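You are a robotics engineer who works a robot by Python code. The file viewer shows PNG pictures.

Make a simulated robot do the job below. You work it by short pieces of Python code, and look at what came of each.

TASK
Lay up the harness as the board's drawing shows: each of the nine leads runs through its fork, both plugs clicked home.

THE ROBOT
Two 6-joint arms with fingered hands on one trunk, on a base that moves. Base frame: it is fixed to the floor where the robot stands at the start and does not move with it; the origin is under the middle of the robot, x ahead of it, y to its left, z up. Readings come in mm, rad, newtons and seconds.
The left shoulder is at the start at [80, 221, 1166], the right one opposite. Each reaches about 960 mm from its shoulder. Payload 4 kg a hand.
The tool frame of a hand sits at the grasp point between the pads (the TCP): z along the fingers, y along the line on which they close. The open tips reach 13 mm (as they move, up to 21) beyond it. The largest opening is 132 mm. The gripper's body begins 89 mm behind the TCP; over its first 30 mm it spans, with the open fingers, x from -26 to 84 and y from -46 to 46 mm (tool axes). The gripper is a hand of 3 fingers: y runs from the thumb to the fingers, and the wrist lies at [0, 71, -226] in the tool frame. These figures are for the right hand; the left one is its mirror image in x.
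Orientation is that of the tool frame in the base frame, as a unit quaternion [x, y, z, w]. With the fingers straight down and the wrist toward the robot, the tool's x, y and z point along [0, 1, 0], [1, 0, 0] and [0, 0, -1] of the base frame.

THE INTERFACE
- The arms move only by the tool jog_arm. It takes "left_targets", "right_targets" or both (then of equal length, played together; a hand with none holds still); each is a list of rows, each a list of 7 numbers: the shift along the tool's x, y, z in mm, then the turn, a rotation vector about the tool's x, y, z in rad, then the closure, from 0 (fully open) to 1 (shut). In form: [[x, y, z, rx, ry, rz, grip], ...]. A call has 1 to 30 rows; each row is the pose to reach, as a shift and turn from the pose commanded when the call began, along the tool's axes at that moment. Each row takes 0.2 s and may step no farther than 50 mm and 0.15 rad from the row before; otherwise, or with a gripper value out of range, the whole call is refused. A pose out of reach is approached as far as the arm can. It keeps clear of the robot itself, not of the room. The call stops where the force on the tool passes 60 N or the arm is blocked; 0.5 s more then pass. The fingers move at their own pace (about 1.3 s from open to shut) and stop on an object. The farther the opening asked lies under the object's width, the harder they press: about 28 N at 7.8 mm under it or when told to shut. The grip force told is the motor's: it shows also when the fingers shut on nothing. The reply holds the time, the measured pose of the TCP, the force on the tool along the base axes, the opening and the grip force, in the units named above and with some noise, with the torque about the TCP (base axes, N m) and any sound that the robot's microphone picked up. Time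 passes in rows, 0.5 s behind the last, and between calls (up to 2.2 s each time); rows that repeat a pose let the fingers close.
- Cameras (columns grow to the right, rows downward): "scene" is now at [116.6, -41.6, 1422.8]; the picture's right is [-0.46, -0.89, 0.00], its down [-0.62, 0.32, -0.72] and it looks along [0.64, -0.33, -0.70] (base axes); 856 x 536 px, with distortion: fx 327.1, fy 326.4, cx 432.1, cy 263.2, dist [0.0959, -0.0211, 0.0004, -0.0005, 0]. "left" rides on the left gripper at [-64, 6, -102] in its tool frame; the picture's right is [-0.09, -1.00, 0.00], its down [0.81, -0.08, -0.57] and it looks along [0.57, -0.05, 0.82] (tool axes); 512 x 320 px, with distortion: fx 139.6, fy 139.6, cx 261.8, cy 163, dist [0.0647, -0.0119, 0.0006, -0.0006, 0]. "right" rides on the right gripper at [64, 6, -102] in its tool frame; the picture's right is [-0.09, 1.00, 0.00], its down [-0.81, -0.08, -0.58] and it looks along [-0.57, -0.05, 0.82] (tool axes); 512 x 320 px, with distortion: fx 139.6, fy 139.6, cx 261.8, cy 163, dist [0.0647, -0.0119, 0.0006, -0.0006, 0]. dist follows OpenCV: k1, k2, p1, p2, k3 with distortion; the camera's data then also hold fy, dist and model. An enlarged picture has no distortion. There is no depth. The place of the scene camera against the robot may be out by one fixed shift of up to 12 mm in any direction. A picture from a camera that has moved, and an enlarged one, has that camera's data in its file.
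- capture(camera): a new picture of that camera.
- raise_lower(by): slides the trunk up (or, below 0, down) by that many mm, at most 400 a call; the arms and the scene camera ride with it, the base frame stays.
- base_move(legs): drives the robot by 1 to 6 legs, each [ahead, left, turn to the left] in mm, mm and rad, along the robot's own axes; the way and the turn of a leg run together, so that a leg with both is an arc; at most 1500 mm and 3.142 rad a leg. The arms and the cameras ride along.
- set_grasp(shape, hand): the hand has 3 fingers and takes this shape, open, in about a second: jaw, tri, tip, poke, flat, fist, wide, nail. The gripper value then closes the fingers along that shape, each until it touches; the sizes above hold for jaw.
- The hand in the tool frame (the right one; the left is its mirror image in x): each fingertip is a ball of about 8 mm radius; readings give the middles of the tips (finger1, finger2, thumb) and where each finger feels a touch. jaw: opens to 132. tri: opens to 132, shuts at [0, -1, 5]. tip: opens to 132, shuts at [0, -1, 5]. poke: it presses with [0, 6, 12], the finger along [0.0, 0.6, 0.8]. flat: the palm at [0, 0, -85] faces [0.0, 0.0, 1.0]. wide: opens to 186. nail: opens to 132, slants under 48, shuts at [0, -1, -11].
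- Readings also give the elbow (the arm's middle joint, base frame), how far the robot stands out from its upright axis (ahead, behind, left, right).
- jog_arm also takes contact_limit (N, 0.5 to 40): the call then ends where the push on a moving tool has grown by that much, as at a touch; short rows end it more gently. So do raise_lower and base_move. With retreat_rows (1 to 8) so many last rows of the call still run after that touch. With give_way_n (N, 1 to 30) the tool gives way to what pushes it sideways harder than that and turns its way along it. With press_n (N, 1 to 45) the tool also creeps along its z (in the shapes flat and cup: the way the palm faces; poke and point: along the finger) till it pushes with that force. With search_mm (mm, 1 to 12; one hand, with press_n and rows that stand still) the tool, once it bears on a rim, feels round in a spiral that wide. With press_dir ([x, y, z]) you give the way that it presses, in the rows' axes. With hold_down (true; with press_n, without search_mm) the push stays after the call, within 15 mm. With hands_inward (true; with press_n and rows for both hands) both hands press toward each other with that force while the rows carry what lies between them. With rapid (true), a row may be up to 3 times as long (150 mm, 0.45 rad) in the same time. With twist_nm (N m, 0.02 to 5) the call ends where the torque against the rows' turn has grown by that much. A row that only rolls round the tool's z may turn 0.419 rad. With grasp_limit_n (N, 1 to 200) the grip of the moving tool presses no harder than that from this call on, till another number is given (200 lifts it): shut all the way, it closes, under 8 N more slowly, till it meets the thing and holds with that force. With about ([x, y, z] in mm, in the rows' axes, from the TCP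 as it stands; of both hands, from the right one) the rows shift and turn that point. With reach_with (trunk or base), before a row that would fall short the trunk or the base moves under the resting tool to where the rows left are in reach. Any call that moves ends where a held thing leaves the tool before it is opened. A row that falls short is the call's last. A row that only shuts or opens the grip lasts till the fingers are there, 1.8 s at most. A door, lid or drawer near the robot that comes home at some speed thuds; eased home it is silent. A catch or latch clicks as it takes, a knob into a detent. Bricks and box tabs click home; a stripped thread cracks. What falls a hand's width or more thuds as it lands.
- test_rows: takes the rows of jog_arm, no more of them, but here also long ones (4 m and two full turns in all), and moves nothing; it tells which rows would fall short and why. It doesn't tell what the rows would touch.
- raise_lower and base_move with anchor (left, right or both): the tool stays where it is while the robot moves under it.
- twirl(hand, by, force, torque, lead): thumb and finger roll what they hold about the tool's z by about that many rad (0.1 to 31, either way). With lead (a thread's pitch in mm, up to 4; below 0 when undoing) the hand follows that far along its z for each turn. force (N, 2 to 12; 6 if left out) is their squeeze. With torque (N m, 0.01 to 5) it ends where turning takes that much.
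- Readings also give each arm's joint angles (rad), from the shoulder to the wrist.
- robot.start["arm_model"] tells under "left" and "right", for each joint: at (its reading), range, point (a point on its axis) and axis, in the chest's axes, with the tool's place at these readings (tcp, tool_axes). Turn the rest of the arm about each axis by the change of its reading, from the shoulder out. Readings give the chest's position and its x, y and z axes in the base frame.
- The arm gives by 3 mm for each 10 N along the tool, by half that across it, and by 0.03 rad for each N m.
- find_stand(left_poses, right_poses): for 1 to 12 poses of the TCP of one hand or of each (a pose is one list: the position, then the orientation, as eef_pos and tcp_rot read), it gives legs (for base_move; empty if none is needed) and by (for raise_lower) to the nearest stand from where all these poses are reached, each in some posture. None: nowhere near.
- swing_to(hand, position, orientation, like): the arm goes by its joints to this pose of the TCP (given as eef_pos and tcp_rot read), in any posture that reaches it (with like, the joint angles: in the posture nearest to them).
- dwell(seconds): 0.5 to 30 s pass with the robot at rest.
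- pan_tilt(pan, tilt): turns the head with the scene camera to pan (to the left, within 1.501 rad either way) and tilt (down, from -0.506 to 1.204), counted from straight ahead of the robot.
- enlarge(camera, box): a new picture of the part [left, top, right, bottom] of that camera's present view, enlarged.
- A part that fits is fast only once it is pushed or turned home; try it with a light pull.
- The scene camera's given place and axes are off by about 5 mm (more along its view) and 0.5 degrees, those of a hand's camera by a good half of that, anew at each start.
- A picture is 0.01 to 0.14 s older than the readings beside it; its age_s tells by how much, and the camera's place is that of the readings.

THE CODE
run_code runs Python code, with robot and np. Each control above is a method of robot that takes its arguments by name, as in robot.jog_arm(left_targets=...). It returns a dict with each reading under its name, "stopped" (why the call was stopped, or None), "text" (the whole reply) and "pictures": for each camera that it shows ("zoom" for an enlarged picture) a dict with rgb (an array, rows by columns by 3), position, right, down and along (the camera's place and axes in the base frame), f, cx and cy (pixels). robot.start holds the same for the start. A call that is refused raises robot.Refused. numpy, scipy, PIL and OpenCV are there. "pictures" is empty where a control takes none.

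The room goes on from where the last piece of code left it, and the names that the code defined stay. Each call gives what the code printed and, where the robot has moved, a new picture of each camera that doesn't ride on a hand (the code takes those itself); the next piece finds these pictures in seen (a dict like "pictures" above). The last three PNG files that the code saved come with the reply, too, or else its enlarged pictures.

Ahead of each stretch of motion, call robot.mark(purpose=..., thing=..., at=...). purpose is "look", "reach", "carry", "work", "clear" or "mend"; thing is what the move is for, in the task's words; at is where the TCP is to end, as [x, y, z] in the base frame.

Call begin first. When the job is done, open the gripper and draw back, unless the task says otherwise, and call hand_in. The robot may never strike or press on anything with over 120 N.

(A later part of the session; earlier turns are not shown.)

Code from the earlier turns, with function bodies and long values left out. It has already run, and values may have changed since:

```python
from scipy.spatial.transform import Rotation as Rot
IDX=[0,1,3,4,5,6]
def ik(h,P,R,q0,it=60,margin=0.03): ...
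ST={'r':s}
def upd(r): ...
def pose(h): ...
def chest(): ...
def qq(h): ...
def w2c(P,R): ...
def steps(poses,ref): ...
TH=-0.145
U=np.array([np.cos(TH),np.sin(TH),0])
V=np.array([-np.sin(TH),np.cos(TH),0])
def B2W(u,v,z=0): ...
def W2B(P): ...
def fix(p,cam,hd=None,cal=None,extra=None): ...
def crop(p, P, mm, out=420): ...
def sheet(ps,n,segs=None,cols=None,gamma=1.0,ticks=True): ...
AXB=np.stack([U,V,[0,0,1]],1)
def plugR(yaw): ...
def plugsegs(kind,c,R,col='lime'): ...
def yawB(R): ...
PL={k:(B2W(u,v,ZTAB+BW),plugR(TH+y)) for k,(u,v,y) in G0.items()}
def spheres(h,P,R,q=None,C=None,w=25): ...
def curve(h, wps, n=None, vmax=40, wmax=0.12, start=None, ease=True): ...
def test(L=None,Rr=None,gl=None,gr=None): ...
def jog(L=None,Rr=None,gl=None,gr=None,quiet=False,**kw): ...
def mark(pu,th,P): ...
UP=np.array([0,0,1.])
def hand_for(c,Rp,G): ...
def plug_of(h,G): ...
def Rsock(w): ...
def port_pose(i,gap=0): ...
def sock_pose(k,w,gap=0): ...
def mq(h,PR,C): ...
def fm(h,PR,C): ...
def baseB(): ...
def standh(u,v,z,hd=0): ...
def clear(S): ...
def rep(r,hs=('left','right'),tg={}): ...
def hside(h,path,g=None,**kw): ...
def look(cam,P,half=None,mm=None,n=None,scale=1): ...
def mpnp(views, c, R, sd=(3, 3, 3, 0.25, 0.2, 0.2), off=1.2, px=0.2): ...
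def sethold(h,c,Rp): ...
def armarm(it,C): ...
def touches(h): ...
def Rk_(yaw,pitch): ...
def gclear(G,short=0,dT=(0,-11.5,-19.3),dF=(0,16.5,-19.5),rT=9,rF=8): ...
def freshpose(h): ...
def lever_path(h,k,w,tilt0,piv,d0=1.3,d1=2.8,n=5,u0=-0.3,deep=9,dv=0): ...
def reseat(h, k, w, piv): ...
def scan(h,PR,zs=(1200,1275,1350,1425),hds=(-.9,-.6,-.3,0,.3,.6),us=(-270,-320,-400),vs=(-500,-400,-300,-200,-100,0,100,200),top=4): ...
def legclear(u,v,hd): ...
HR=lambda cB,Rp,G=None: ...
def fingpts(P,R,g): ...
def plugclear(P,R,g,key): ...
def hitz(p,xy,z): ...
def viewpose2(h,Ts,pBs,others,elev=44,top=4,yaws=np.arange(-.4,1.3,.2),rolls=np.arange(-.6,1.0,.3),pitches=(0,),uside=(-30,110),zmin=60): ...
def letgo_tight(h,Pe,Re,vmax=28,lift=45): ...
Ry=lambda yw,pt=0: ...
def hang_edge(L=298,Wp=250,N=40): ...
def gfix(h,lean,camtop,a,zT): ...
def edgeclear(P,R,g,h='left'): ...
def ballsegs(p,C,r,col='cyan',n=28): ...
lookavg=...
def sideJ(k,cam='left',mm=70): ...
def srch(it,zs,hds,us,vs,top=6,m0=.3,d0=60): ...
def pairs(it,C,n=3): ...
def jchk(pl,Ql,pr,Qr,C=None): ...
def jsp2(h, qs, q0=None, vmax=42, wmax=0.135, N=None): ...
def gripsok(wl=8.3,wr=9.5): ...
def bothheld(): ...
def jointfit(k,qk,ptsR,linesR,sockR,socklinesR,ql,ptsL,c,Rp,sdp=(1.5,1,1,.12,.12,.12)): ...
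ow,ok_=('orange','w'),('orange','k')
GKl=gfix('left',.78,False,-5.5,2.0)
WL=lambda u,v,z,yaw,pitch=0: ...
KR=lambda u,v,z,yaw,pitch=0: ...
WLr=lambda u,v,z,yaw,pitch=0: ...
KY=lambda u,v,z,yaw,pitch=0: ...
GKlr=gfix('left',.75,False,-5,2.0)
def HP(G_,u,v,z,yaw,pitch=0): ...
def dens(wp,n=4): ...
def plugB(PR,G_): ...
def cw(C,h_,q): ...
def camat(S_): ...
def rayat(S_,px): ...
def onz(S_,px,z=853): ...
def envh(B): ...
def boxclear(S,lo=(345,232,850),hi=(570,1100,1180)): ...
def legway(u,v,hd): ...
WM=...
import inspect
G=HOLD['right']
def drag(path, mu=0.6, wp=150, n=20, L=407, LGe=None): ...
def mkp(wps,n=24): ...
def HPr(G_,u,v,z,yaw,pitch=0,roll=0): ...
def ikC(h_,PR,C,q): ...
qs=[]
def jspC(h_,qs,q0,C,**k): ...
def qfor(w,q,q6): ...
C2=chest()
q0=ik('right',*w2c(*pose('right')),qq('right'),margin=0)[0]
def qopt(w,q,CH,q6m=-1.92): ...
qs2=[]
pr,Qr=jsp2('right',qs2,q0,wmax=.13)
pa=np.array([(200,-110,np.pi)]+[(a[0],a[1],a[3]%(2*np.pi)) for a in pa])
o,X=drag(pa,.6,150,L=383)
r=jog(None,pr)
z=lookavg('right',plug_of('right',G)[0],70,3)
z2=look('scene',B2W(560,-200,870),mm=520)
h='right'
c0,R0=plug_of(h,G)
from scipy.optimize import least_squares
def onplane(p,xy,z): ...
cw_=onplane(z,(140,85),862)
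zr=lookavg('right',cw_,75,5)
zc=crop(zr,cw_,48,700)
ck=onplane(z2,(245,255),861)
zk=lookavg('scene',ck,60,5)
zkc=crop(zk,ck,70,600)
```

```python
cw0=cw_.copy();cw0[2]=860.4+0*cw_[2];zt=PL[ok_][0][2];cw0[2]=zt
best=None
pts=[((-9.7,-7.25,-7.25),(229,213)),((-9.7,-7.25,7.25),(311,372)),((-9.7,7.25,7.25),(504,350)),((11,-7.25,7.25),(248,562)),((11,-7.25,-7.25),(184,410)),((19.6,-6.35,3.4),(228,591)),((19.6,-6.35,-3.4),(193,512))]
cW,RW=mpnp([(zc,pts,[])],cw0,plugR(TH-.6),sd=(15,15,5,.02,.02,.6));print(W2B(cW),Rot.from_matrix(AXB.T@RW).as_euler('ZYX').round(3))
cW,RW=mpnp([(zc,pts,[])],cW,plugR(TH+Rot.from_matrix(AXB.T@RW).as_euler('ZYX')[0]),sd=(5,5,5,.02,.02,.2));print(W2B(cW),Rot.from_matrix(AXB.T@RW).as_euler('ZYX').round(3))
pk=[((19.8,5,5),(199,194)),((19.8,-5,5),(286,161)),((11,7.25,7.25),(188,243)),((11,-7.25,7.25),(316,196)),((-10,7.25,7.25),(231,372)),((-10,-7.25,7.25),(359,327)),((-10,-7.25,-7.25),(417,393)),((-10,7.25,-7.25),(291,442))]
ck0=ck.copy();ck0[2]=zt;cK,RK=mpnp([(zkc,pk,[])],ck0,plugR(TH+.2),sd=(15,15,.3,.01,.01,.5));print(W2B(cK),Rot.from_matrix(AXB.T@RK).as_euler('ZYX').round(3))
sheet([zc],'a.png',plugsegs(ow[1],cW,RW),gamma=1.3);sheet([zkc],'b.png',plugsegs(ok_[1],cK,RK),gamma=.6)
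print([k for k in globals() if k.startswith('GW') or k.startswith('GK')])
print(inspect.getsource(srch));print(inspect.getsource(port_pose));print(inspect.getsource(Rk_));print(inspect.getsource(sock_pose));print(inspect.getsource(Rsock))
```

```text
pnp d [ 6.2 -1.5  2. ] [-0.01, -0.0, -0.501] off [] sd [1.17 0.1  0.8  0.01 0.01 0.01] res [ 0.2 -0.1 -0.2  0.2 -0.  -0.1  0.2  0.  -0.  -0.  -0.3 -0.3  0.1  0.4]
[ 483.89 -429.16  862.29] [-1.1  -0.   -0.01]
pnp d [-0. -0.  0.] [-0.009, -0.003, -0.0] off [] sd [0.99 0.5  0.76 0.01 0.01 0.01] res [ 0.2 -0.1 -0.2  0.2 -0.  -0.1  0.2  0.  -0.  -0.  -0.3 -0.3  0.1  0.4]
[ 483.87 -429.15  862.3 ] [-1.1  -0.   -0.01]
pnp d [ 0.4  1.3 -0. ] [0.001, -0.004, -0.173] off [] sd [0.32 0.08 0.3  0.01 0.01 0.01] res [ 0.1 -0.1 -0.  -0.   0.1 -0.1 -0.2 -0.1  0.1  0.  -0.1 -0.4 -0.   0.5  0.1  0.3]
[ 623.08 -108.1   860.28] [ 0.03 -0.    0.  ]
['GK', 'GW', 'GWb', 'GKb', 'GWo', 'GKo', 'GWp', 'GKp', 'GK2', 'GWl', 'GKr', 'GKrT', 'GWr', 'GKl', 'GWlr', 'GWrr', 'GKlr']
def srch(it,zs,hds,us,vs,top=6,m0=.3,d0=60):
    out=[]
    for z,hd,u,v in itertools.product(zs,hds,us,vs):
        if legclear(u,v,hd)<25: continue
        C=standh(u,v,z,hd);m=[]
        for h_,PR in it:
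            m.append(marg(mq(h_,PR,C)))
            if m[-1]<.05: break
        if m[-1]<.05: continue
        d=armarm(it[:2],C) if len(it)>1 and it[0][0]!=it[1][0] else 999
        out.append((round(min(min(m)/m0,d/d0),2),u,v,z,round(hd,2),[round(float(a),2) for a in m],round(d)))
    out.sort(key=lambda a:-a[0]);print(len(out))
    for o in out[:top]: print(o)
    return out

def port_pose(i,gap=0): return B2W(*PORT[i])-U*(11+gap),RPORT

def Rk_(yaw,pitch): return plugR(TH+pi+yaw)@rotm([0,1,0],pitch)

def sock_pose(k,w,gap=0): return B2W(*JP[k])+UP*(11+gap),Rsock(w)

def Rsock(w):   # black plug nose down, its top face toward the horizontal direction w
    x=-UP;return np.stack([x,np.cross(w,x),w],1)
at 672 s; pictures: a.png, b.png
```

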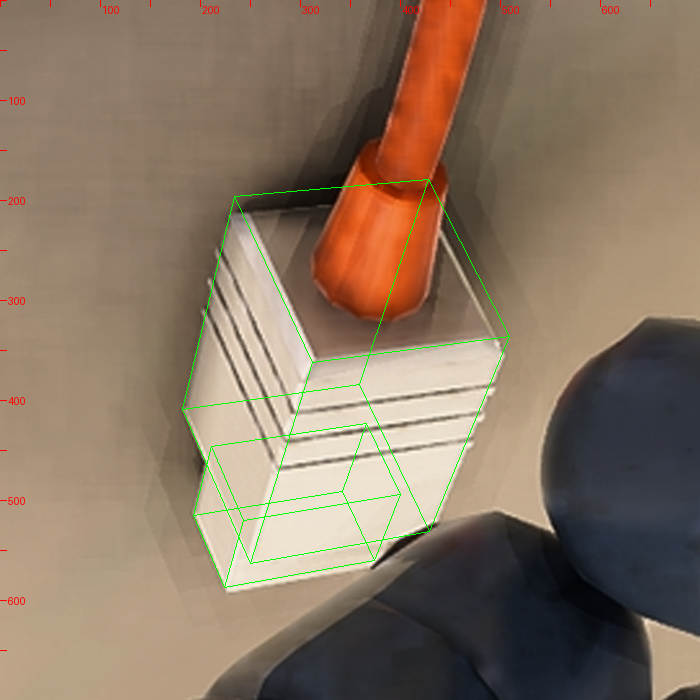

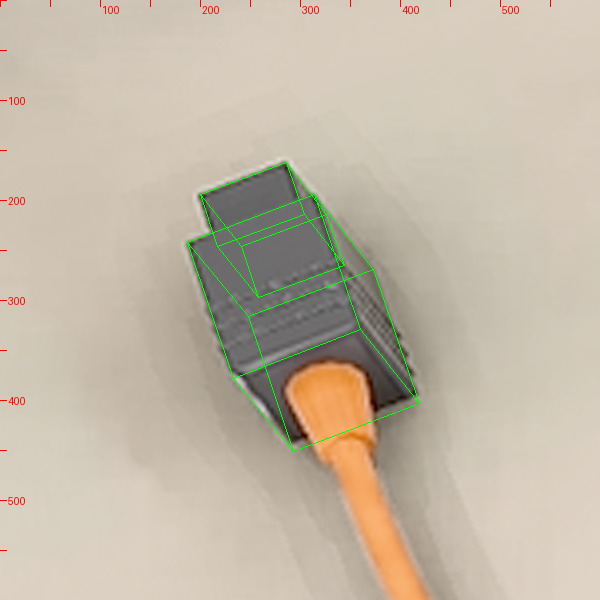

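```python
cW[2]=zt;PL[ow]=(cW,plugR(TH-1.10));PL[ok_]=(cK,plugR(TH+.03))
C=chest()
for nm in('GWrr','GWr'):
    Gx=globals()[nm];print(nm,Gx[0].round(1),Gx[1].round(2).tolist(),'pick',fm('right',hand_for(*PL[ow],Gx),C),[round(armarm([('left',hand_for(*PL[ok_],Gk)),('right',hand_for(*PL[ow],Gx))],C)) for Gk in(GKlr,GKl)],clear(spheres('right',*hand_for(*PL[ow],Gx))).min().round())
    for st in[(-300,-1020,1550,.7),(-330,-1000,1500,.7),(-300,-900,1450,.4),(-300,-800,1400,0)]:
        print('   ',st,fm('right',hand_for(*port_pose(6,0),Gx),standh(*st)))
for nm in('GKlr','GKl'):
    Gx=globals()[nm];print(nm,Gx[0].round(1),'pick',fm('left',hand_for(*PL[ok_],Gx),C))
    for st in[(-300,-1020,1550,.7),(-330,-1000,1500,.7),(-300,-900,1450,.4),(-300,-800,1400,0)]:
        print('   ',st,[fm('left',hand_for(*sock_pose('J5',w_,0),Gx),standh(*st)) for w_ in(-U,U,V,-V)])
```

```text
GWrr [-6.3 -4.9  8.1] [[-0.68, 0.25, 0.69], [0.42, 0.91, 0.09], [-0.6, 0.34, -0.72]] pick -9.00 [-99, -99] -20.0
    (-300, -1020, 1550, 0.7) 0.47 [-0.1, 0.4, 1.0, -0.7, -1.5, -0.0]
    (-330, -1000, 1500, 0.7) 0.39 [-0.1, 0.3, 1.2, -0.7, -1.6, -0.2]
    (-300, -900, 1450, 0.4) 0.31 [-0.3, 0.3, 1.4, -0.7, -1.7, -0.3]
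    (-300, -800, 1400, 0) 0.35 [-0.5, 0.4, 1.4, -0.7, -1.7, -0.5]
GWr [-6.6  4.8  8.1] [[0.63, 0.22, 0.75], [0.42, -0.91, -0.09], [0.66, 0.37, -0.66]] pick -9.00 [-99, -99] -20.0
    (-300, -1020, 1550, 0.7) 0.50 [-0.0, 0.2, 1.2, 0.1, -0.7, 1.6]
    (-330, -1000, 1500, 0.7) 0.54 [0.0, 0.1, 1.4, 0.2, -0.8, 1.5]
    (-300, -900, 1450, 0.4) 0.49 [-0.2, 0.1, 1.6, 0.2, -1.0, 1.4]
    (-300, -800, 1400, 0) 0.63 [-0.4, 0.2, 1.6, 0.4, -1.1, 1.3]
GKlr [-4.   4.8  7.7] pick 0.67 [0.4, 0.4, 1.3, -0.6, -1.3, -0.8]
    (-300, -1020, 1550, 0.7) ['0.60 [-0.4, -0.3, 1.5, 1.4, -0.8, 0.7]', '-9.00', '-9.00', '0.69 [-1.1, 0.2, 1.0, -1.3, -1.3, -2.1]']
    (-330, -1000, 1500, 0.7) ['0.59 [-0.5, -0.3, 1.7, 1.2, -0.7, 0.9]', '-9.00', '-0.16 [-0.3, 0.6, 0.6, 0.7, -2.2, -0.1]', '0.66 [-1.1, 0.3, 1.1, -1.2, -1.4, -2.3]']
    (-300, -900, 1450, 0.4) ['0.18 [-0.8, -0.5, 2.0, 0.5, -0.3, 1.7]', '-0.37 [-0.7, 0.7, 0.5, -0.4, -2.4, -1.3]', '-0.29 [-0.2, 0.1, 1.5, 1.1, -2.3, 0.4]', '0.29 [-1.2, 0.2, 1.3, -1.2, -1.7, -2.3]']
    (-300, -800, 1400, 0) ['0.00 [-1.1, -0.6, 2.2, -0.9, -0.7, -3.0]', '-0.77 [-0.5, 0.4, 1.2, -0.3, -2.8, -1.2]', '-0.16 [-0.0, -0.2, 1.9, 1.2, -2.2, 0.7]', '-0.02 [-1.0, 0.2, 1.5, -1.2, -2.0, -2.3]']
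GKl [-4.7  4.8  7.7] pick 0.69 [0.4, 0.4, 1.3, -0.6, -1.3, -0.7]
    (-300, -1020, 1550, 0.7) ['0.60 [-0.5, -0.3, 1.6, 1.3, -0.8, 0.7]', '-9.00', '-9.00', '0.72 [-1.1, 0.2, 1.0, -1.2, -1.3, -2.1]']
    (-330, -1000, 1500, 0.7) ['0.61 [-0.5, -0.3, 1.7, 1.1, -0.8, 1.0]', '-9.00', '-0.17 [-0.3, 0.6, 0.6, 0.7, -2.2, -0.1]', '0.66 [-1.1, 0.3, 1.1, -1.2, -1.3, -2.3]']
    (-300, -900, 1450, 0.4) ['0.23 [-0.8, -0.5, 2.0, 0.5, -0.4, 1.8]', '-0.40 [-0.7, 0.7, 0.6, -0.5, -2.4, -1.3]', '-0.28 [-0.2, 0.1, 1.5, 1.1, -2.3, 0.4]', '0.29 [-1.2, 0.2, 1.4, -1.2, -1.7, -2.3]']
    (-300, -800, 1400, 0) ['-0.06 [-1.1, -0.6, 2.2, -0.8, -0.7, -3.1]', '-0.77 [-0.5, 0.4, 1.2, -0.3, -2.8, -1.1]', '-0.16 [-0.0, -0.2, 1.9, 1.2, -2.2, 0.7]', '-0.02 [-1.0, 0.2, 1.5, -1.2, -2.0, -2.3]']
at 672 s; pictures: none, as the robot has not moved
```

```python
b=baseB();hd0=ST['r']['robot x, y, heading'][2]-TH;print(b,hd0)
for nm in('GWr','GWrr'):
    Gx=globals()[nm];it=[('left',hand_for(*PL[ok_],GKlr)),('right',hand_for(*PL[ow],Gx))]
    for z_ in(1400,1350,1300,1250,1200):
        C=standh(b[0],b[1],z_,hd0);print(nm,z_,fm(*it[0],C),fm(*it[1],C),round(armarm(it,C)))
    o=srch(it,(1300,1350,1400,1450),(-.7,-.475,-.25,0),(-300,-250,-203,-150),(-260,-330,-400,-470),top=5,m0=.45,d0=50)
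```

```text
[-203.08 -259.18    3.13] -0.475
GWr 1400 0.66 [0.4, 0.4, 1.3, -0.6, -1.3, -0.8] -9.00 -99
GWr 1350 0.55 [0.4, 0.4, 1.4, -0.6, -1.5, -0.8] 0.29 [-0.8, 0.8, 0.6, -0.5, -0.8, 2.5] 68
GWr 1300 0.43 [0.4, 0.4, 1.5, -0.6, -1.6, -0.9] 0.52 [-0.8, 0.8, 0.8, -0.4, -1.0, 2.4] 68
GWr 1250 0.33 [0.4, 0.5, 1.6, -0.6, -1.7, -1.0] 0.64 [-0.8, 0.8, 1.0, -0.4, -1.1, 2.4] 69
GWr 1200 0.23 [0.4, 0.5, 1.7, -0.6, -1.8, -1.1] 0.69 [-0.8, 0.8, 1.1, -0.4, -1.2, 2.3] 70
72
(np.float64(1.24), -250, -260, 1300, -0.25, [0.56, 0.56], 71)
(np.float64(1.24), -203, -260, 1300, 0, [0.56, 0.64], 74)
(np.float64(1.24), -150, -260, 1350, 0, [0.56, 0.58], 75)
(np.float64(1.23), -203, -260, 1350, 0, [0.55, 0.59], 75)
(np.float64(1.2), -203, -260, 1350, -0.25, [0.58, 0.54], 71)
GWrr 1400 0.66 [0.4, 0.4, 1.3, -0.6, -1.3, -0.8] -9.00 -99
GWrr 1350 0.55 [0.4, 0.4, 1.4, -0.6, -1.5, -0.8] -9.00 -99
GWrr 1300 0.43 [0.4, 0.4, 1.5, -0.6, -1.6, -0.9] -9.00 -99
GWrr 1250 0.33 [0.4, 0.5, 1.6, -0.6, -1.7, -1.0] -9.00 -99
GWrr 1200 0.23 [0.4, 0.5, 1.7, -0.6, -1.8, -1.1] -9.00 -99
5
(np.float64(0.35), -150, -330, 1450, 0, [0.58, 0.16], 30)
(np.float64(0.28), -150, -260, 1400, -0.25, [0.61, 0.13], 30)
(np.float64(0.22), -150, -260, 1450, 0, [0.5, 0.1], 30)
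(np.float64(0.21), -203, -260, 1400, 0, [0.3, 0.1], 30)
(np.float64(0.16), -150, -400, 1400, 0, [0.79, 0.07], 30)
at 672 s; pictures: none, as the robot has not moved
```

```python
def tipsG(G_):
    t,Rh,fx=G_;CLs=np.array([(0.1,-9.7,2.7),(fx,13.5,5.0),(-fx,0,1)]);return (t+CLs@Rh.T).round(1).tolist()
for nm in('GWr','GKlr','GWl','GKr'): print(nm,tipsG(globals()[nm]),[gclear(globals()[nm],s).tolist() for s in(0,4,6)])
GWo2=gfix('right',.85,True,-5.3,1.8);print(GWo2[0],GWo2[1].round(2),[gclear(GWo2,s).tolist() for s in(0,4,6)])
C3=(chest()[0]-UP*100,chest()[1])
Lh=hand_for(PL[ok_][0]+UP*55,PL[ok_][1],GKlr);Rh_=hand_for(PL[ow][0]+UP*55,PL[ow][1],GWo2)
qL=mq('left',Lh,C3);qR=mq('right',Rh_,C3);print(qL.round(2),qR.round(2))
qr0=ik('right',*w2c(*pose('right')),qq('right'),margin=0)[0]
P,R=pose('right');q1=ik('right',*w2c(P+UP*50,R),qr0)[0];q1=.85*q1+.15*qR
pr,Qr=jsp2('right',[q1,qR],wmax=.14);pl,Ql=jsp2('left',[qL],N=len(pr));print(len(pr),steps(pr,pose('right')),steps(pl,pose('left')))
jchk(pl,Ql,pr,Qr);print([W2B(p[0]).round().tolist() for p in pr[::3]]);print([W2B(p[0]).round().tolist() for p in pl[::3]])
print([round(boxclear(spheres('left',*p,q))) for p,q in zip(pl,Ql)][::3],[round(clear(spheres('right',*p,q)).min()) for p,q in zip(pr,Qr)])
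print([round(Rot.from_matrix(pose('right')[1].T@p[1]).magnitude(),2) for p in pr[-4:]]);print(test(pl,pr,.835,.835))
```

```text
GWr [[-6.6, 13.4, 2.8], [-7.4, -12.8, 1.8], [1.7, 9.7, 15.3]] [[-4.3, -1.3, 17.0], [-1.9, 0.4, 17.0], [-0.8, 1.6, 17.0]]
GKlr [[-4.5, 13.4, 2.5], [-5.5, -12.8, 1.5], [5.0, 9.7, 14.1]] [[-5.6, -1.4, 16.1], [-3.2, -0.9, 16.1], [-2.0, 0.0, 16.1]]
GWl [[-6.6, -13.4, 2.7], [-7.4, 12.8, 1.9], [1.8, -9.8, 15.4]] [[-4.3, -1.2, 17.1], [-2.0, 0.4, 17.1], [-0.9, 1.6, 17.1]]
GKr [[-4.6, -13.4, 2.4], [-5.4, 12.8, 1.6], [5.0, -9.8, 14.1]] [[-5.7, -1.3, 16.2], [-3.3, -0.8, 16.2], [-2.1, 0.0, 16.2]]
[[-4.9, 13.4, 2.3], [-5.7, -12.8, 1.3], [3.4, 9.7, 14.8]]
[-4.86  4.83  7.56] [[ 0.63  0.22  0.75]
 [ 0.42 -0.91 -0.09]
 [ 0.66  0.37 -0.66]] [[-5.3, -1.8, 16.7], [-2.9, -0.7, 16.7], [-1.8, 0.4, 16.7]]
[ 0.37  0.46  0.    1.61 -0.6  -1.69 -1.  ] [-0.77  0.8   0.    0.97 -0.38 -1.13  2.36]
23 (np.float64(31.142965105753458), 0.1365068845751775) (np.float64(29.594441481354252), 0.06026446365920867)
arm-arm 70@22 left clear 135@22 right clear 27@0
[[473.0, -411.0, 917.0], [501.0, -419.0, 986.0], [503.0, -439.0, 1004.0], [500.0, -455.0, 1022.0], [493.0, -464.0, 1033.0], [486.0, -463.0, 1036.0], [482.0, -450.0, 1031.0], [485.0, -427.0, 1024.0]]
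[[496.0, 273.0, 1463.0], [544.0, 239.0, 1407.0], [586.0, 192.0, 1345.0], [618.0, 139.0, 1281.0], [638.0, 81.0, 1217.0], [645.0, 21.0, 1153.0], [639.0, -41.0, 1089.0], [622.0, -96.0, 1031.0]]
[150, 158, 134, 100, 119, 167, 221, 271] [27, 49, 76, 92, 97, 102, 107, 112, 117, 121, 124, 127, 130, 133, 135, 137, 137, 137, 136, 136, 135, 135, 134]
[2.57, 2.7, 2.79, 2.84]
test: every row is in reach
True
at 672 s; pictures: scene
```

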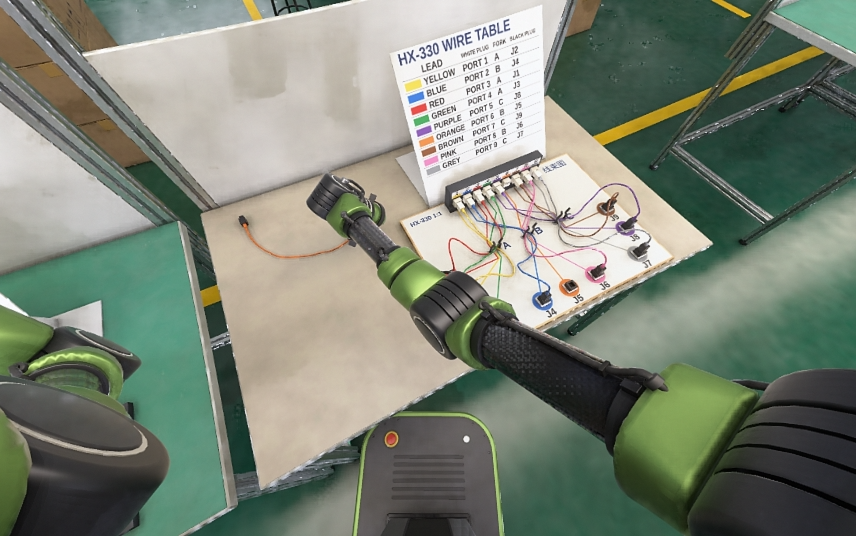

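```python
sc=fix(robot.capture(camera='scene')['pictures']['scene'],'scene');print('sign foot',W2B(onplane(z2,(800,0),853)).round(),[(u,v,float(envh(np.array([[u,v,0.]]))[0])) for u,v in((480,-600),(520,-600),(520,-640),(560,-640))])
GWo2=gfix('right',.85,True,-6.1,1.8)
mark('mend','orange lead, white plug (dropped on the table) and black plug',Rh_[0])
r=jog(pl,pr,.835,list(np.r_[1,1,np.linspace(.97,.835,6),[.835]*(len(pr)-8)]))
if not r['stopped']:
    r=upd(robot.raise_lower(by=-100));rep(r)
print(qq('left').round(2),qq('right').round(2),freshpose('left'),freshpose('right'))
zw=lookavg('right',PL[ow][0],70,4);zb=lookavg('left',PL[ok_][0],70,4)
zwc=crop(zw,PL[ow][0],55,600);zbc=crop(zb,PL[ok_][0],55,600)
sheet([zwc],'a.png',plugsegs(ow[1],*PL[ow]),gamma=1.3);sheet([zbc],'b.png',plugsegs(ok_[1],*PL[ok_]),gamma=.6)
```

```text
sign foot [ 679. -492.  856.] [(480, -600, 916.0), (520, -600, 988.0), (520, -640, 988.0), (560, -640, 1060.0)]
[[-5.7, 13.4, 2.3], [-6.5, -12.8, 1.3], [2.6, 9.7, 14.8]]
t 678.0 stopped  ['stops so far: 1']
  left [ 621.3 -103.9 1021.3] F(uvz) [ 0.6 -0.   0.6] w 22.5 g 0.1 miss [ 2.4 -0.4 -1.7] 0.005
  right [ 485.2 -423.4 1022.4] F(uvz) [-0.6  0.   0.4] w 22.4 g 0.1 miss [-0.7 -0.1 -0.4] 0.01
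t 679.8 stopped  ['stops so far: 1']
  left [ 621.  -103.3  922.2] F(uvz) [0.5 0.7 0. ] w 22.5 g 0.0
  right [ 485.  -423.4  924.6] F(uvz) [0.1 1.4 0.3] w 22.4 g 0.0
[ 0.37  0.46  0.    1.61 -0.6  -1.68 -1.  ] [-0.77  0.79  0.    1.   -0.38 -1.15  2.35] [ 0.3 -0.3  1.6] [-0.1 -1.1 -0.2]
at 680 s; pictures: scene, a.png, b.png
```

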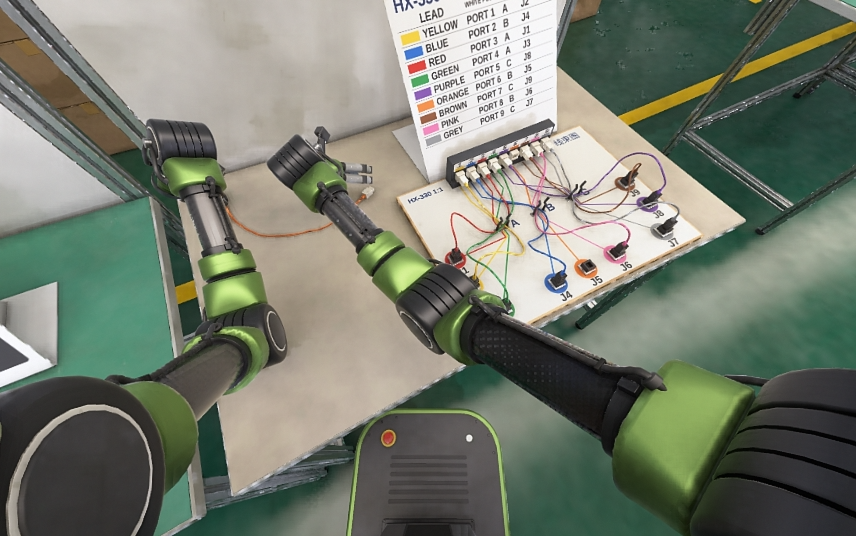

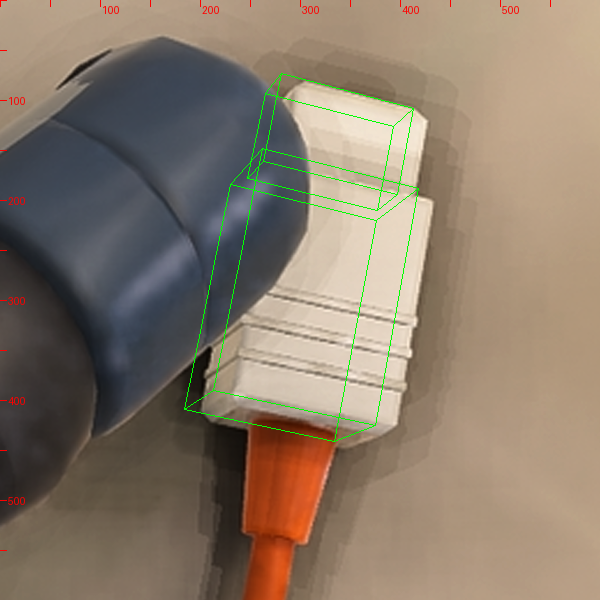

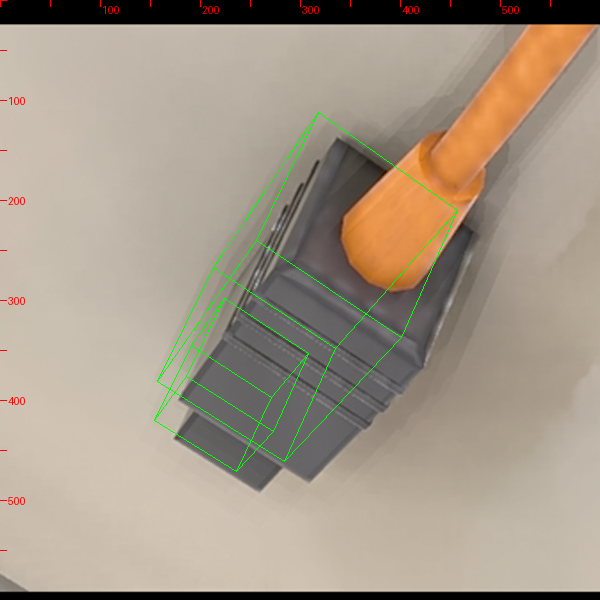

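```python
pk=[((-10,-7.25,7.25),(277,266)),((-10,7.25,7.25),(424,366)),((-10,-7.25,-7.25),(337,137)),((-10,7.25,-7.25),(480,232)),((11,-7.25,7.25),(178,399)),((11,7.25,7.25),(309,482)),((19.8,-5,5),(173,438)),((19.8,5,5),(259,492))]
cK,RK=mpnp([(zbc,pk,[])],*PL[ok_],sd=(5,5,1,.005,.005,.2));print(W2B(cK),yawB(RK))
pw=[((-9.7,7.25,7.25),(203,411)),((-9.7,-7.25,7.25),(357,441)),((-9.7,-7.25,-7.25),(397,422)),((11,-7.25,-7.25),(432,200)),((19.6,-6.35,-3.4),(428,119)),((19.6,6.35,-3.4),(297,83))]
cW,RW=mpnp([(zwc,pw,[])],*PL[ow],sd=(5,5,1,.005,.005,.2));print(W2B(cW),yawB(RW))
sheet([zwc],'a.png',plugsegs(ow[1],cW,RW),gamma=1.3);sheet([zbc],'b.png',plugsegs(ok_[1],cK,RK),gamma=.6)
```

```text
pnp d [-2.6  2.3  2.5] [-0.001, 0.002, 0.005] off [] sd [0.58 0.13 0.51 0.   0.   0.01] res [ 0.   0.  -0.1 -0.3  0.2 -0.  -0.1  0.1  0.2  0.1 -0.1 -0.1  0.1  0.2 -0.1 -0. ]
[ 620.37 -105.91  862.73] 0.03479853085771545
pnp d [-1.4 -0.6  5.5] [-0.009, -0.136, -0.032] off [] sd [0.57 0.59 2.33 0.01 0.04 0.02] res [ 1.9 -1.5  2.8 -0.5 -4.2  0.7 -2.5  1.4 -0.   0.1 -0.1 -0.1]
[ 482.66 -428.17  865.8 ] -1.1313624118664447
at 680 s; pictures: a.png, b.png
```

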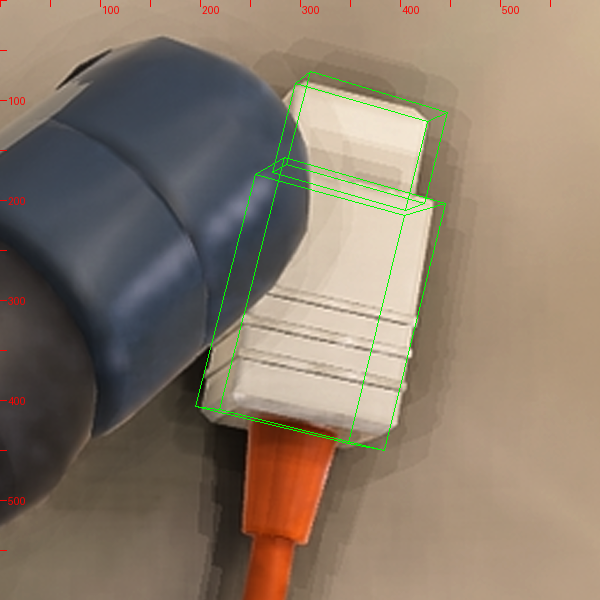

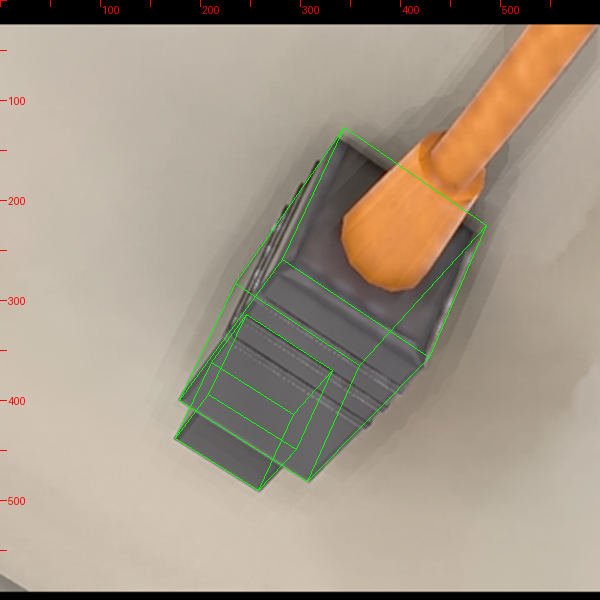

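```python
pw=[((-9.7,7.25,7.25),(236,391)),((-9.7,-7.25,7.25),(399,422)),((-9.7,7.25,-7.25),(203,409)),((11,-7.25,7.25),(432,200)),((19.6,-6.35,3.4),(428,119))]
cW,RW=mpnp([(zwc,pw,[])],*PL[ow],sd=(5,5,1,.005,.005,.2));print(W2B(cW),yawB(RW))
zw1,zb1,pw1,pk1=zwc,zbc,pw,pk
cW_=cW.copy();cW_[2]=min(max(cW[2],zt),zt+3);PL[ow]=(cW_,plugR(TH+yawB(RW)));PL[ok_]=(cK+U*.7-UP*.7,plugR(TH+yawB(RK)))
Lh=hand_for(PL[ok_][0]+UP*11,PL[ok_][1],GKlr);Rh_=hand_for(PL[ow][0]+UP*11,PL[ow][1],GWo2)
pl=curve('left',[Lh],n=4);pr=curve('right',[Rh_],n=4)
mark('reach','orange lead, both plugs',Rh_[0]);r=jog(pl,pr,.835,.835)
print(freshpose('left'),freshpose('right'))
zw=lookavg('right',PL[ow][0],70,4);zb=lookavg('left',PL[ok_][0],70,4)
zwc=crop(zw,PL[ow][0],55,600);zbc=crop(zb,PL[ok_][0],55,600)
sheet([zwc],'a.png',plugsegs(ow[1],*PL[ow]),gamma=1.3);sheet([zbc],'b.png',plugsegs(ok_[1],*PL[ok_]),gamma=.6)
```

```text
pnp d [-0.8 -1.7  0.2] [0.001, 0.001, 0.012] off [] sd [0.18 0.19 0.74 0.   0.   0.01] res [ 0.  -0.  -0.3  0.1  0.2  0.   0.1 -0.  -0.1 -0. ]
[ 481.97 -429.18  860.49] -1.0881516433490068
t 682.1 stopped  ['stops so far: 1']
  left [ 616.3 -100.3  878.9] F(uvz) [-0.8  0.9  0. ] w 22.5 g 0.0 miss [-0.7  0.9 -1.8] 0.008
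  right [ 484.9 -421.   878. ] F(uvz) [ 0.4 -1.4 -0.6] w 22.4 g 0.0 miss [ 1.3  1.  -1. ] 0.014
[ 0.7 -1.4 -0.8] [0.2 0.  0.5]
at 682 s; pictures: scene, a.png, b.png
```

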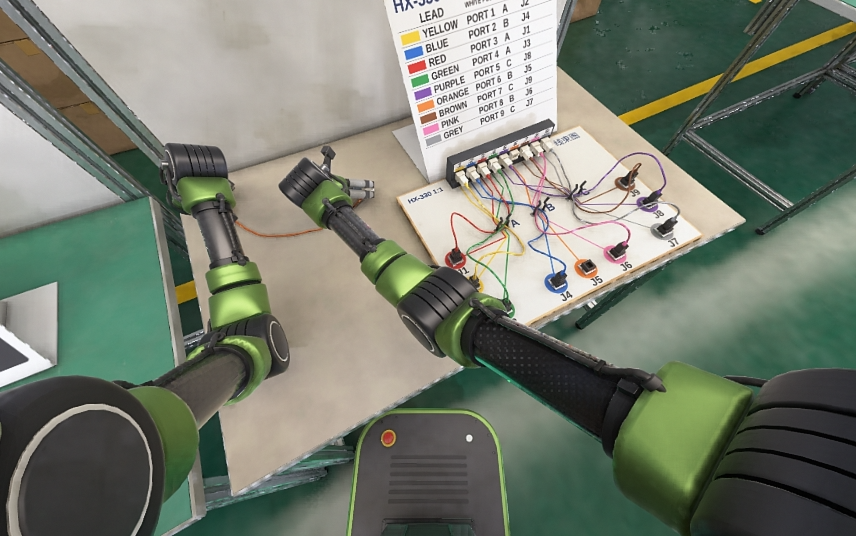

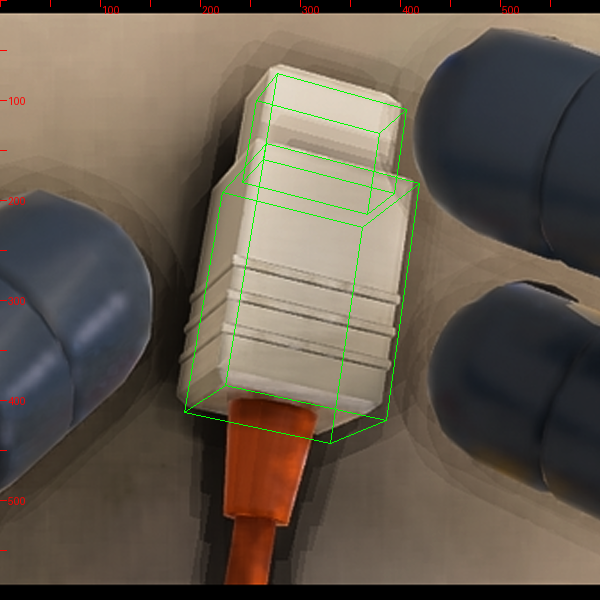

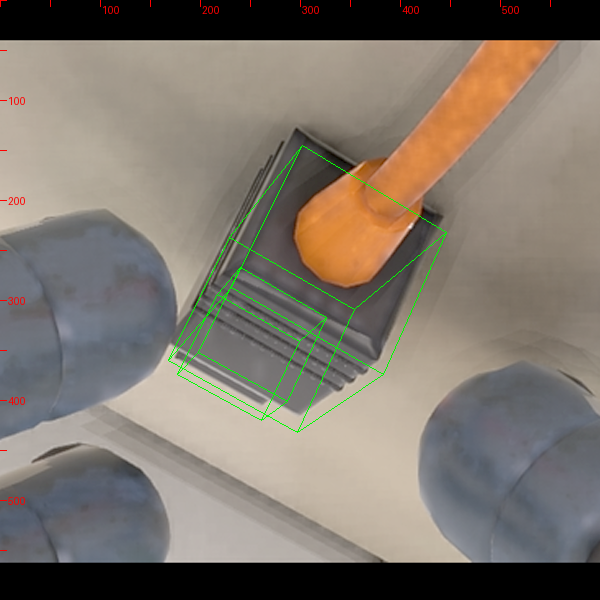

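```python
pk=[((-10,-7.25,7.25),(222,271)),((-10,7.25,7.25),(378,362)),((-10,-7.25,-7.25),(296,127)),((-10,7.25,-7.25),(444,214)),((11,-7.25,7.25),(171,345)),((11,7.25,7.25),(300,416)),((19.8,-5,5),(175,358)),((19.8,5,5),(260,406))]
for off in(.5,3):
    cK,RK=mpnp([(zbc,pk,[]),(zb1,pk1,[])],*PL[ok_],sd=(5,5,4,.005,.005,.2),off=off);print(W2B(cK),yawB(RK))
pw=[((-9.7,7.25,7.25),(223,376)),((-9.7,-7.25,7.25),(383,403)),((-9.7,7.25,-7.25),(177,394)),((11,7.25,7.25),(260,137)),((11,-7.25,7.25),(414,178)),((19.6,6.35,3.4),(273,65)),((19.6,-6.35,3.4),(403,99))]
for off in(3,.5):
    cW,RW=mpnp([(zwc,pw,[]),(zw1,pw1,[])],*PL[ow],sd=(5,5,4,.005,.005,.2),off=off);print(W2B(cW),yawB(RW))
sheet([zwc],'a.png',plugsegs(ow[1],cW,RW),gamma=1.3);sheet([zbc],'b.png',plugsegs(ok_[1],cK,RK),gamma=.6)
```

```text
pnp d [-1.2 -1.  -1. ] [-0.002, 0.008, 0.001] off [0.  2.1] sd [0.52 0.12 0.26 0.   0.   0.  ] res [ 0.5  0.1 -0.  -0.3  0.2  0.3 -0.2  0.3 -0.3 -0.2 -0.2 -0.1  0.1  0.1  0.  -0.  -0.  -0.1 -0.1 -0.4  0.2 -0.2 -0.1 -0.   0.2  0.2 -0.1 -0.   0.1  0.3 -0.1
  0.2]
[ 619.91 -106.92  861.06] 0.036009202170255605
pnp d [-1.5 -1.  -0.8] [-0.002, 0.009, 0.002] off [-0.   2.2] sd [0.53 0.12 0.27 0.   0.01 0.  ] res [ 0.4  0.1 -0.  -0.3  0.1  0.3 -0.2  0.3 -0.3 -0.2 -0.2 -0.1  0.1  0.1  0.  -0.1 -0.  -0.1 -0.1 -0.4  0.2 -0.3 -0.  -0.   0.1  0.2 -0.1  0.   0.1  0.4 -0.1
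  0.2]
[ 619.61 -106.99  861.18] 0.036306445862807735
pnp d [-0.2  1.   1.6] [0.003, -0.002, 0.001] off [0.7 0.3] sd [0.23 0.18 0.58 0.   0.   0.  ] res [-0.1 -0.8  0.   0.   0.3  0.1  0.   0.   0.   0.  -0.1  0.  -0.1  0.2 -0.1  0.  -0.2  0.2  0.1  0.1  0.2 -0.1 -0.  -0.2]
[ 482.8  -428.53  862.08] -1.086886352797678
pnp d [-0.2  1.   1.6] [0.003, -0.002, 0.001] off [0.6 0.3] sd [0.22 0.18 0.57 0.   0.   0.  ] res [-0.1 -0.8  0.   0.   0.3  0.1  0.   0.   0.1  0.  -0.1  0.  -0.1  0.2 -0.1  0.  -0.2  0.2  0.1  0.1  0.2 -0.2 -0.  -0.2]
[ 482.78 -428.54  862.06] -1.0866788653110824
at 682 s; pictures: a.png, b.png
```

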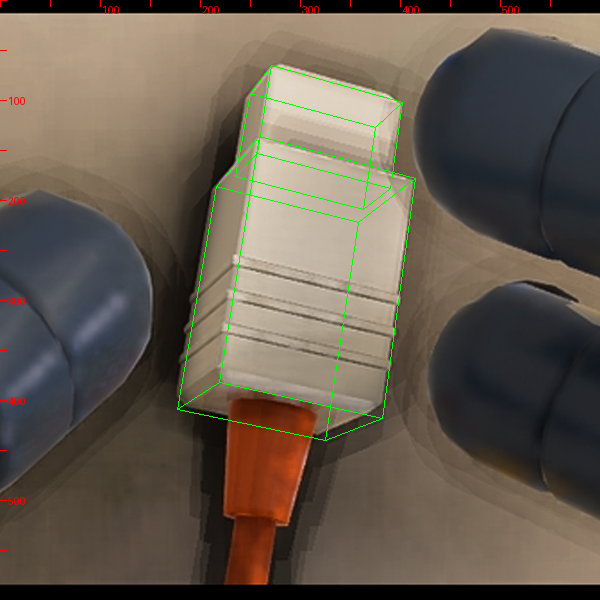

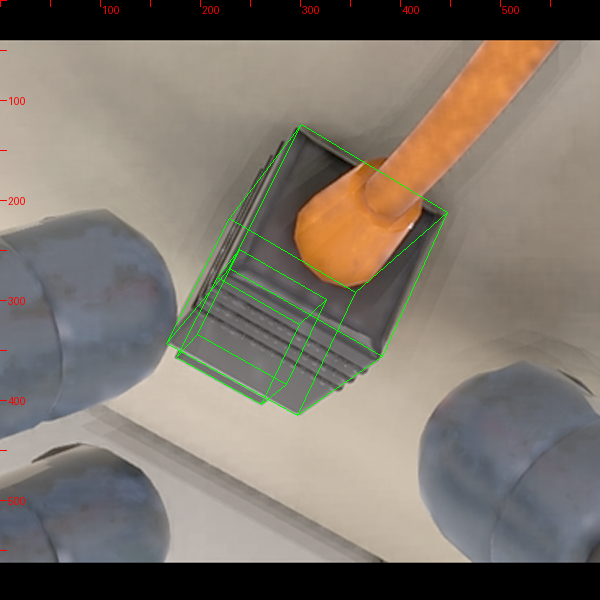

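```python
PL[ow]=(cW,plugR(TH+yawB(RW)));PL[ok_]=(cK+U*.2,plugR(TH+yawB(RK)))
def touchdown(h,key,G):
    Pg,Rg_=hand_for(*PL[key],G);P,R=pose(h);z0=P[2];P1=np.array([Pg[0],Pg[1],z0-0.5])
    path=[(P1,Rg_)]+[(P1-UP*d,Rg_) for d in np.arange(1.0,z0-Pg[2]+3.5,1.0)]
    r=hside(h,path,0.86,contact_limit=2);print(freshpose(h));P,R=pose(h);print('touch at',(PL[key][1].T@(P-Pg)).round(1),'from the planned grasp',Rot.from_matrix(Rg_.T@R).as_rotvec().round(3))
mark('reach','orange lead, white plug',hand_for(*PL[ow],GWo2)[0]);touchdown('right',ow,GWo2)
mark('reach','orange lead, black plug',hand_for(*PL[ok_],GKlr)[0]);touchdown('left',ok_,GKlr)
zw=lookavg('right',PL[ow][0],70,4);zb=lookavg('left',PL[ok_][0],70,4)
zwc=crop(zw,PL[ow][0],55,600);zbc=crop(zb,PL[ok_][0],55,600)
sheet([zwc],'a.png',plugsegs(ow[1],*PL[ow]),gamma=1.3);sheet([zbc],'b.png',plugsegs(ok_[1],*PL[ok_]),gamma=.6)
```

```text
t 684.3 stopped stopped in row 8 (right hand): the force on the tool changed by as much as  ['right_touch: [-, -, [-4.2, -18.5, 15.0]]', 'stops so far: 1']
  right [ 484.5 -419.7  873. ] F(uvz) [0.  0.6 2.5] w 18.1 g 0.1 miss [0.1 1.6 7. ] 0.009
[ 0.2 -0.4  1.6]
touch at [-0.9  0.8  5. ] from the planned grasp [ 0.01  0.   -0.01]
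t 686.6 stopped stopped in row 9 (left hand): the force on the tool changed by as much as w ['left_touch: [-, -, [-5.4, -18.8, 15.2]]', 'stops so far: 1']
  left [ 616.2 -103.3  873.2] F(uvz) [-0.6  1.   1.6] w 18.4 g 0.1 miss [ 0.5 -1.   7.8] 0.005
[-0.6 -0.   0.5]
touch at [-0.1 -1.   4.9] from the planned grasp [0. 0. 0.]
at 687 s; pictures: scene, a.png, b.png
```

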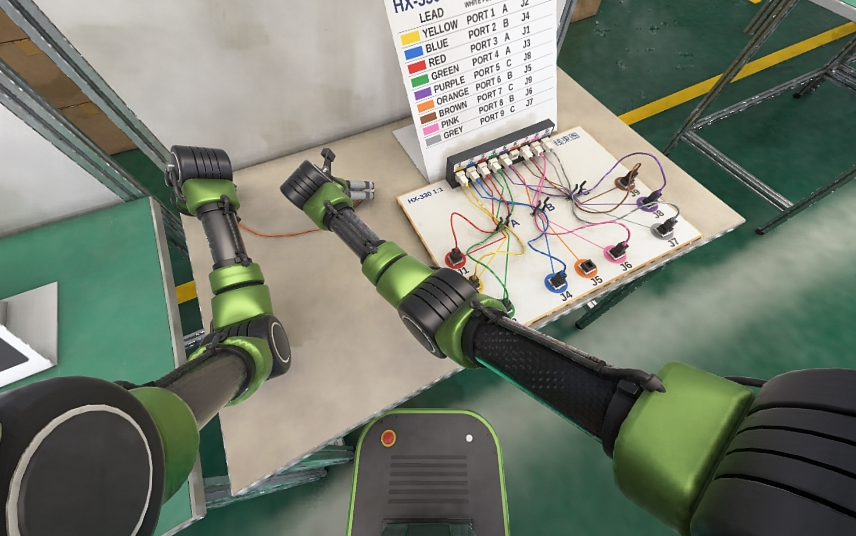

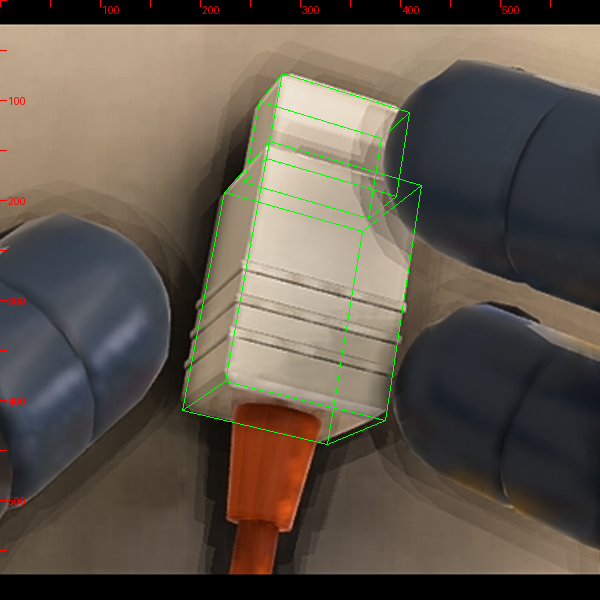

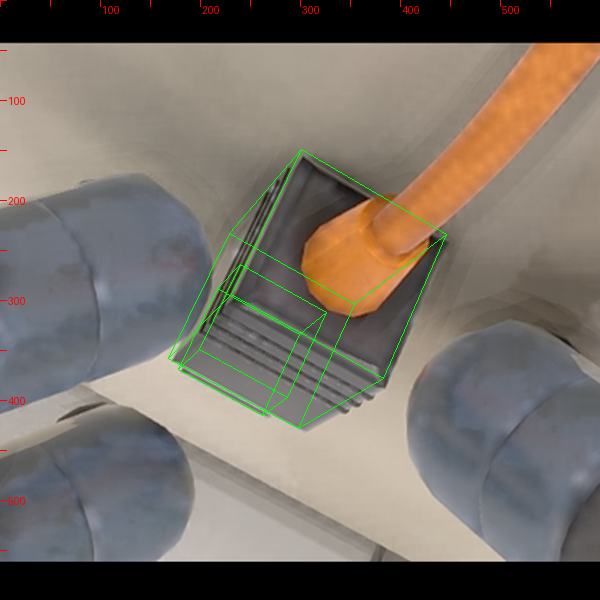

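```python
def closepath(h,key,dx,dy,pre):
    P,R=pose(h);d=PL[key][1]@[dx,dy,0];return [(P+d*.6-UP*1.2,R),(P+d-UP*(pre+.5),R),(P+d-UP*(pre+1),R),(P+d-UP*(pre+1),R)]
mark('reach','orange lead, both plugs',pose('right')[0]-UP*3)
r=jog(closepath('left',ok_,.3,.7,2.2),closepath('right',ow,.7,-.6,2.2),[.86,.92,1,1],[.86,.92,1,1],grasp_limit_n=22)
for h,k in(('left',ok_),('right',ow)):
    freshpose(h);sethold(h,*PL[k]);touches(h)
zw=lookavg('right',PL[ow][0],70,4);zb=lookavg('left',PL[ok_][0],70,4)
zwc=crop(zw,PL[ow][0],55,600);zbc=crop(zb,PL[ok_][0],55,600)
sheet([zwc],'a.png',plugsegs(ow[1],*PL[ow]),gamma=1.3);sheet([zbc],'b.png',plugsegs(ok_[1],*PL[ok_]),gamma=.6)
```

```text
t 688.3 stopped  ['left_touch: [[-9.1, 9.5, 4.3], [6.5, 0.9, 9.6], [-3.4, -4.6, 2.8]]', 'right_touch: [[6.6, -0.7, 10.4], [-8.8, 9.0, 4.2], [-3.7, -5.1, 3.4]]', 'stops so far: 1']
  left [ 615.7 -101.7  870.8] F(uvz) [ 0.2 -0.8  4.1] w 10.2 g 22.5 miss [-0.2  0.9  0.3] 0.006
  right [ 485.8 -421.8  871.4] F(uvz) [-0.   0.7  0.2] w 9.8 g 15.8 miss [ 2.  -0.3  0. ] 0.002
tips [[-3.1, -13.2, 4.9], [7.7, 6.4, 18.3], [-3.1, 12.6, 5.6]]
left contacts on plug [[-3.2, -8.0, 5.1], [8.9, 5.8, 7.6], [-3.9, 7.3, 4.8]]
tips [[4.5, 8.3, 18.5], [-5.4, -11.7, 3.6], [-5.4, 15.0, 4.5]]
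right contacts on plug [[7.2, 8.4, 7.2], [-4.8, -6.4, 4.7], [-5.4, 8.5, 3.4]]
at 688 s; pictures: scene, a.png, b.png
```

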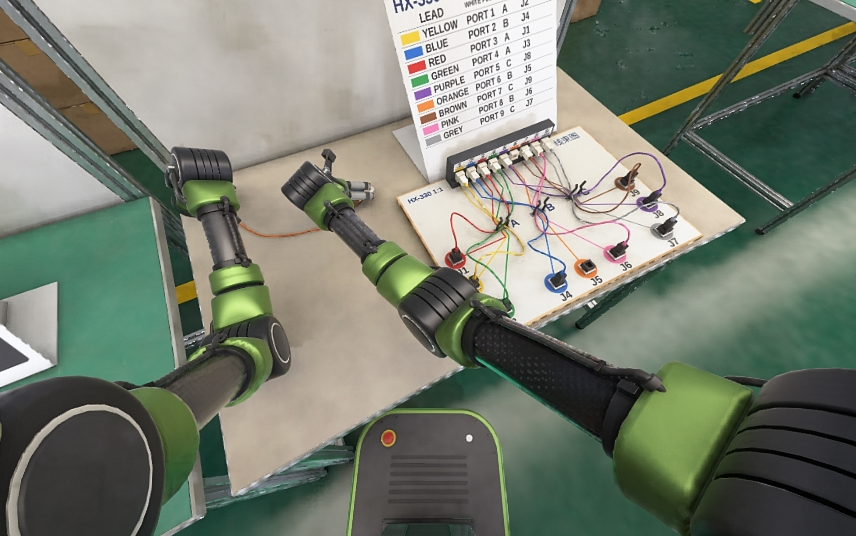

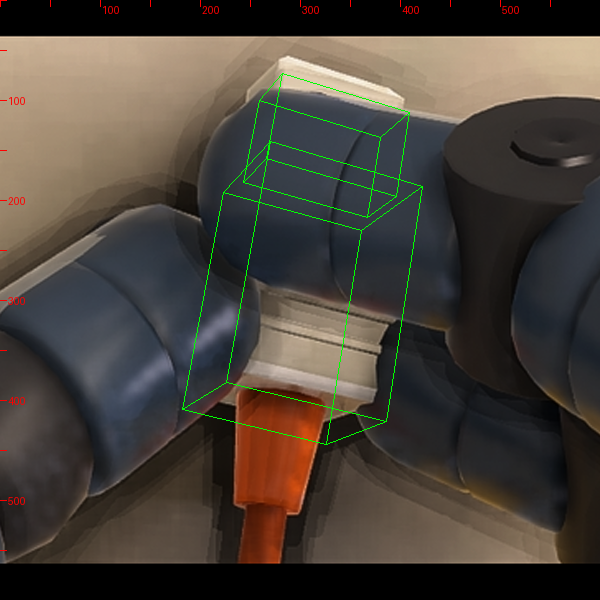

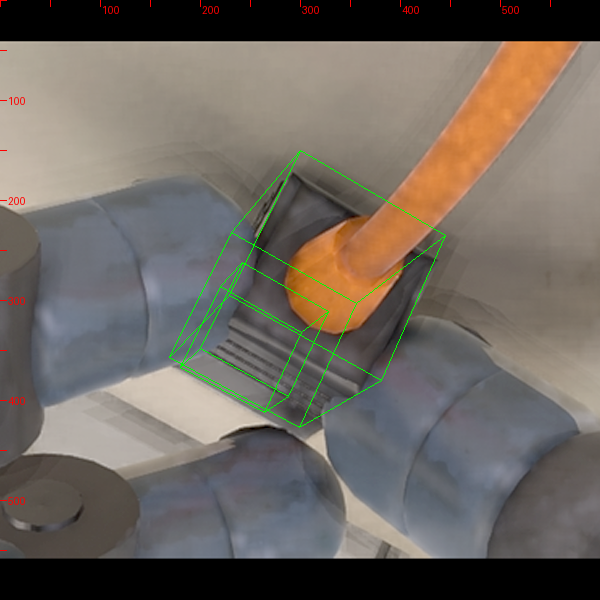

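```python
zw=lookavg('right',PL[ow][0],55,6);zb=lookavg('left',PL[ok_][0],55,6)
zwc=crop(zw,PL[ow][0]+PL[ow][1][:,0]*2,45,800);zbc=crop(zb,PL[ok_][0]+UP*1.5,36,800)
sheet([zwc],'a.png',None,gamma=1.1);sheet([zbc],'b.png',None,gamma=.5)
```

```text
at 688 s; pictures: a.png, b.png
```

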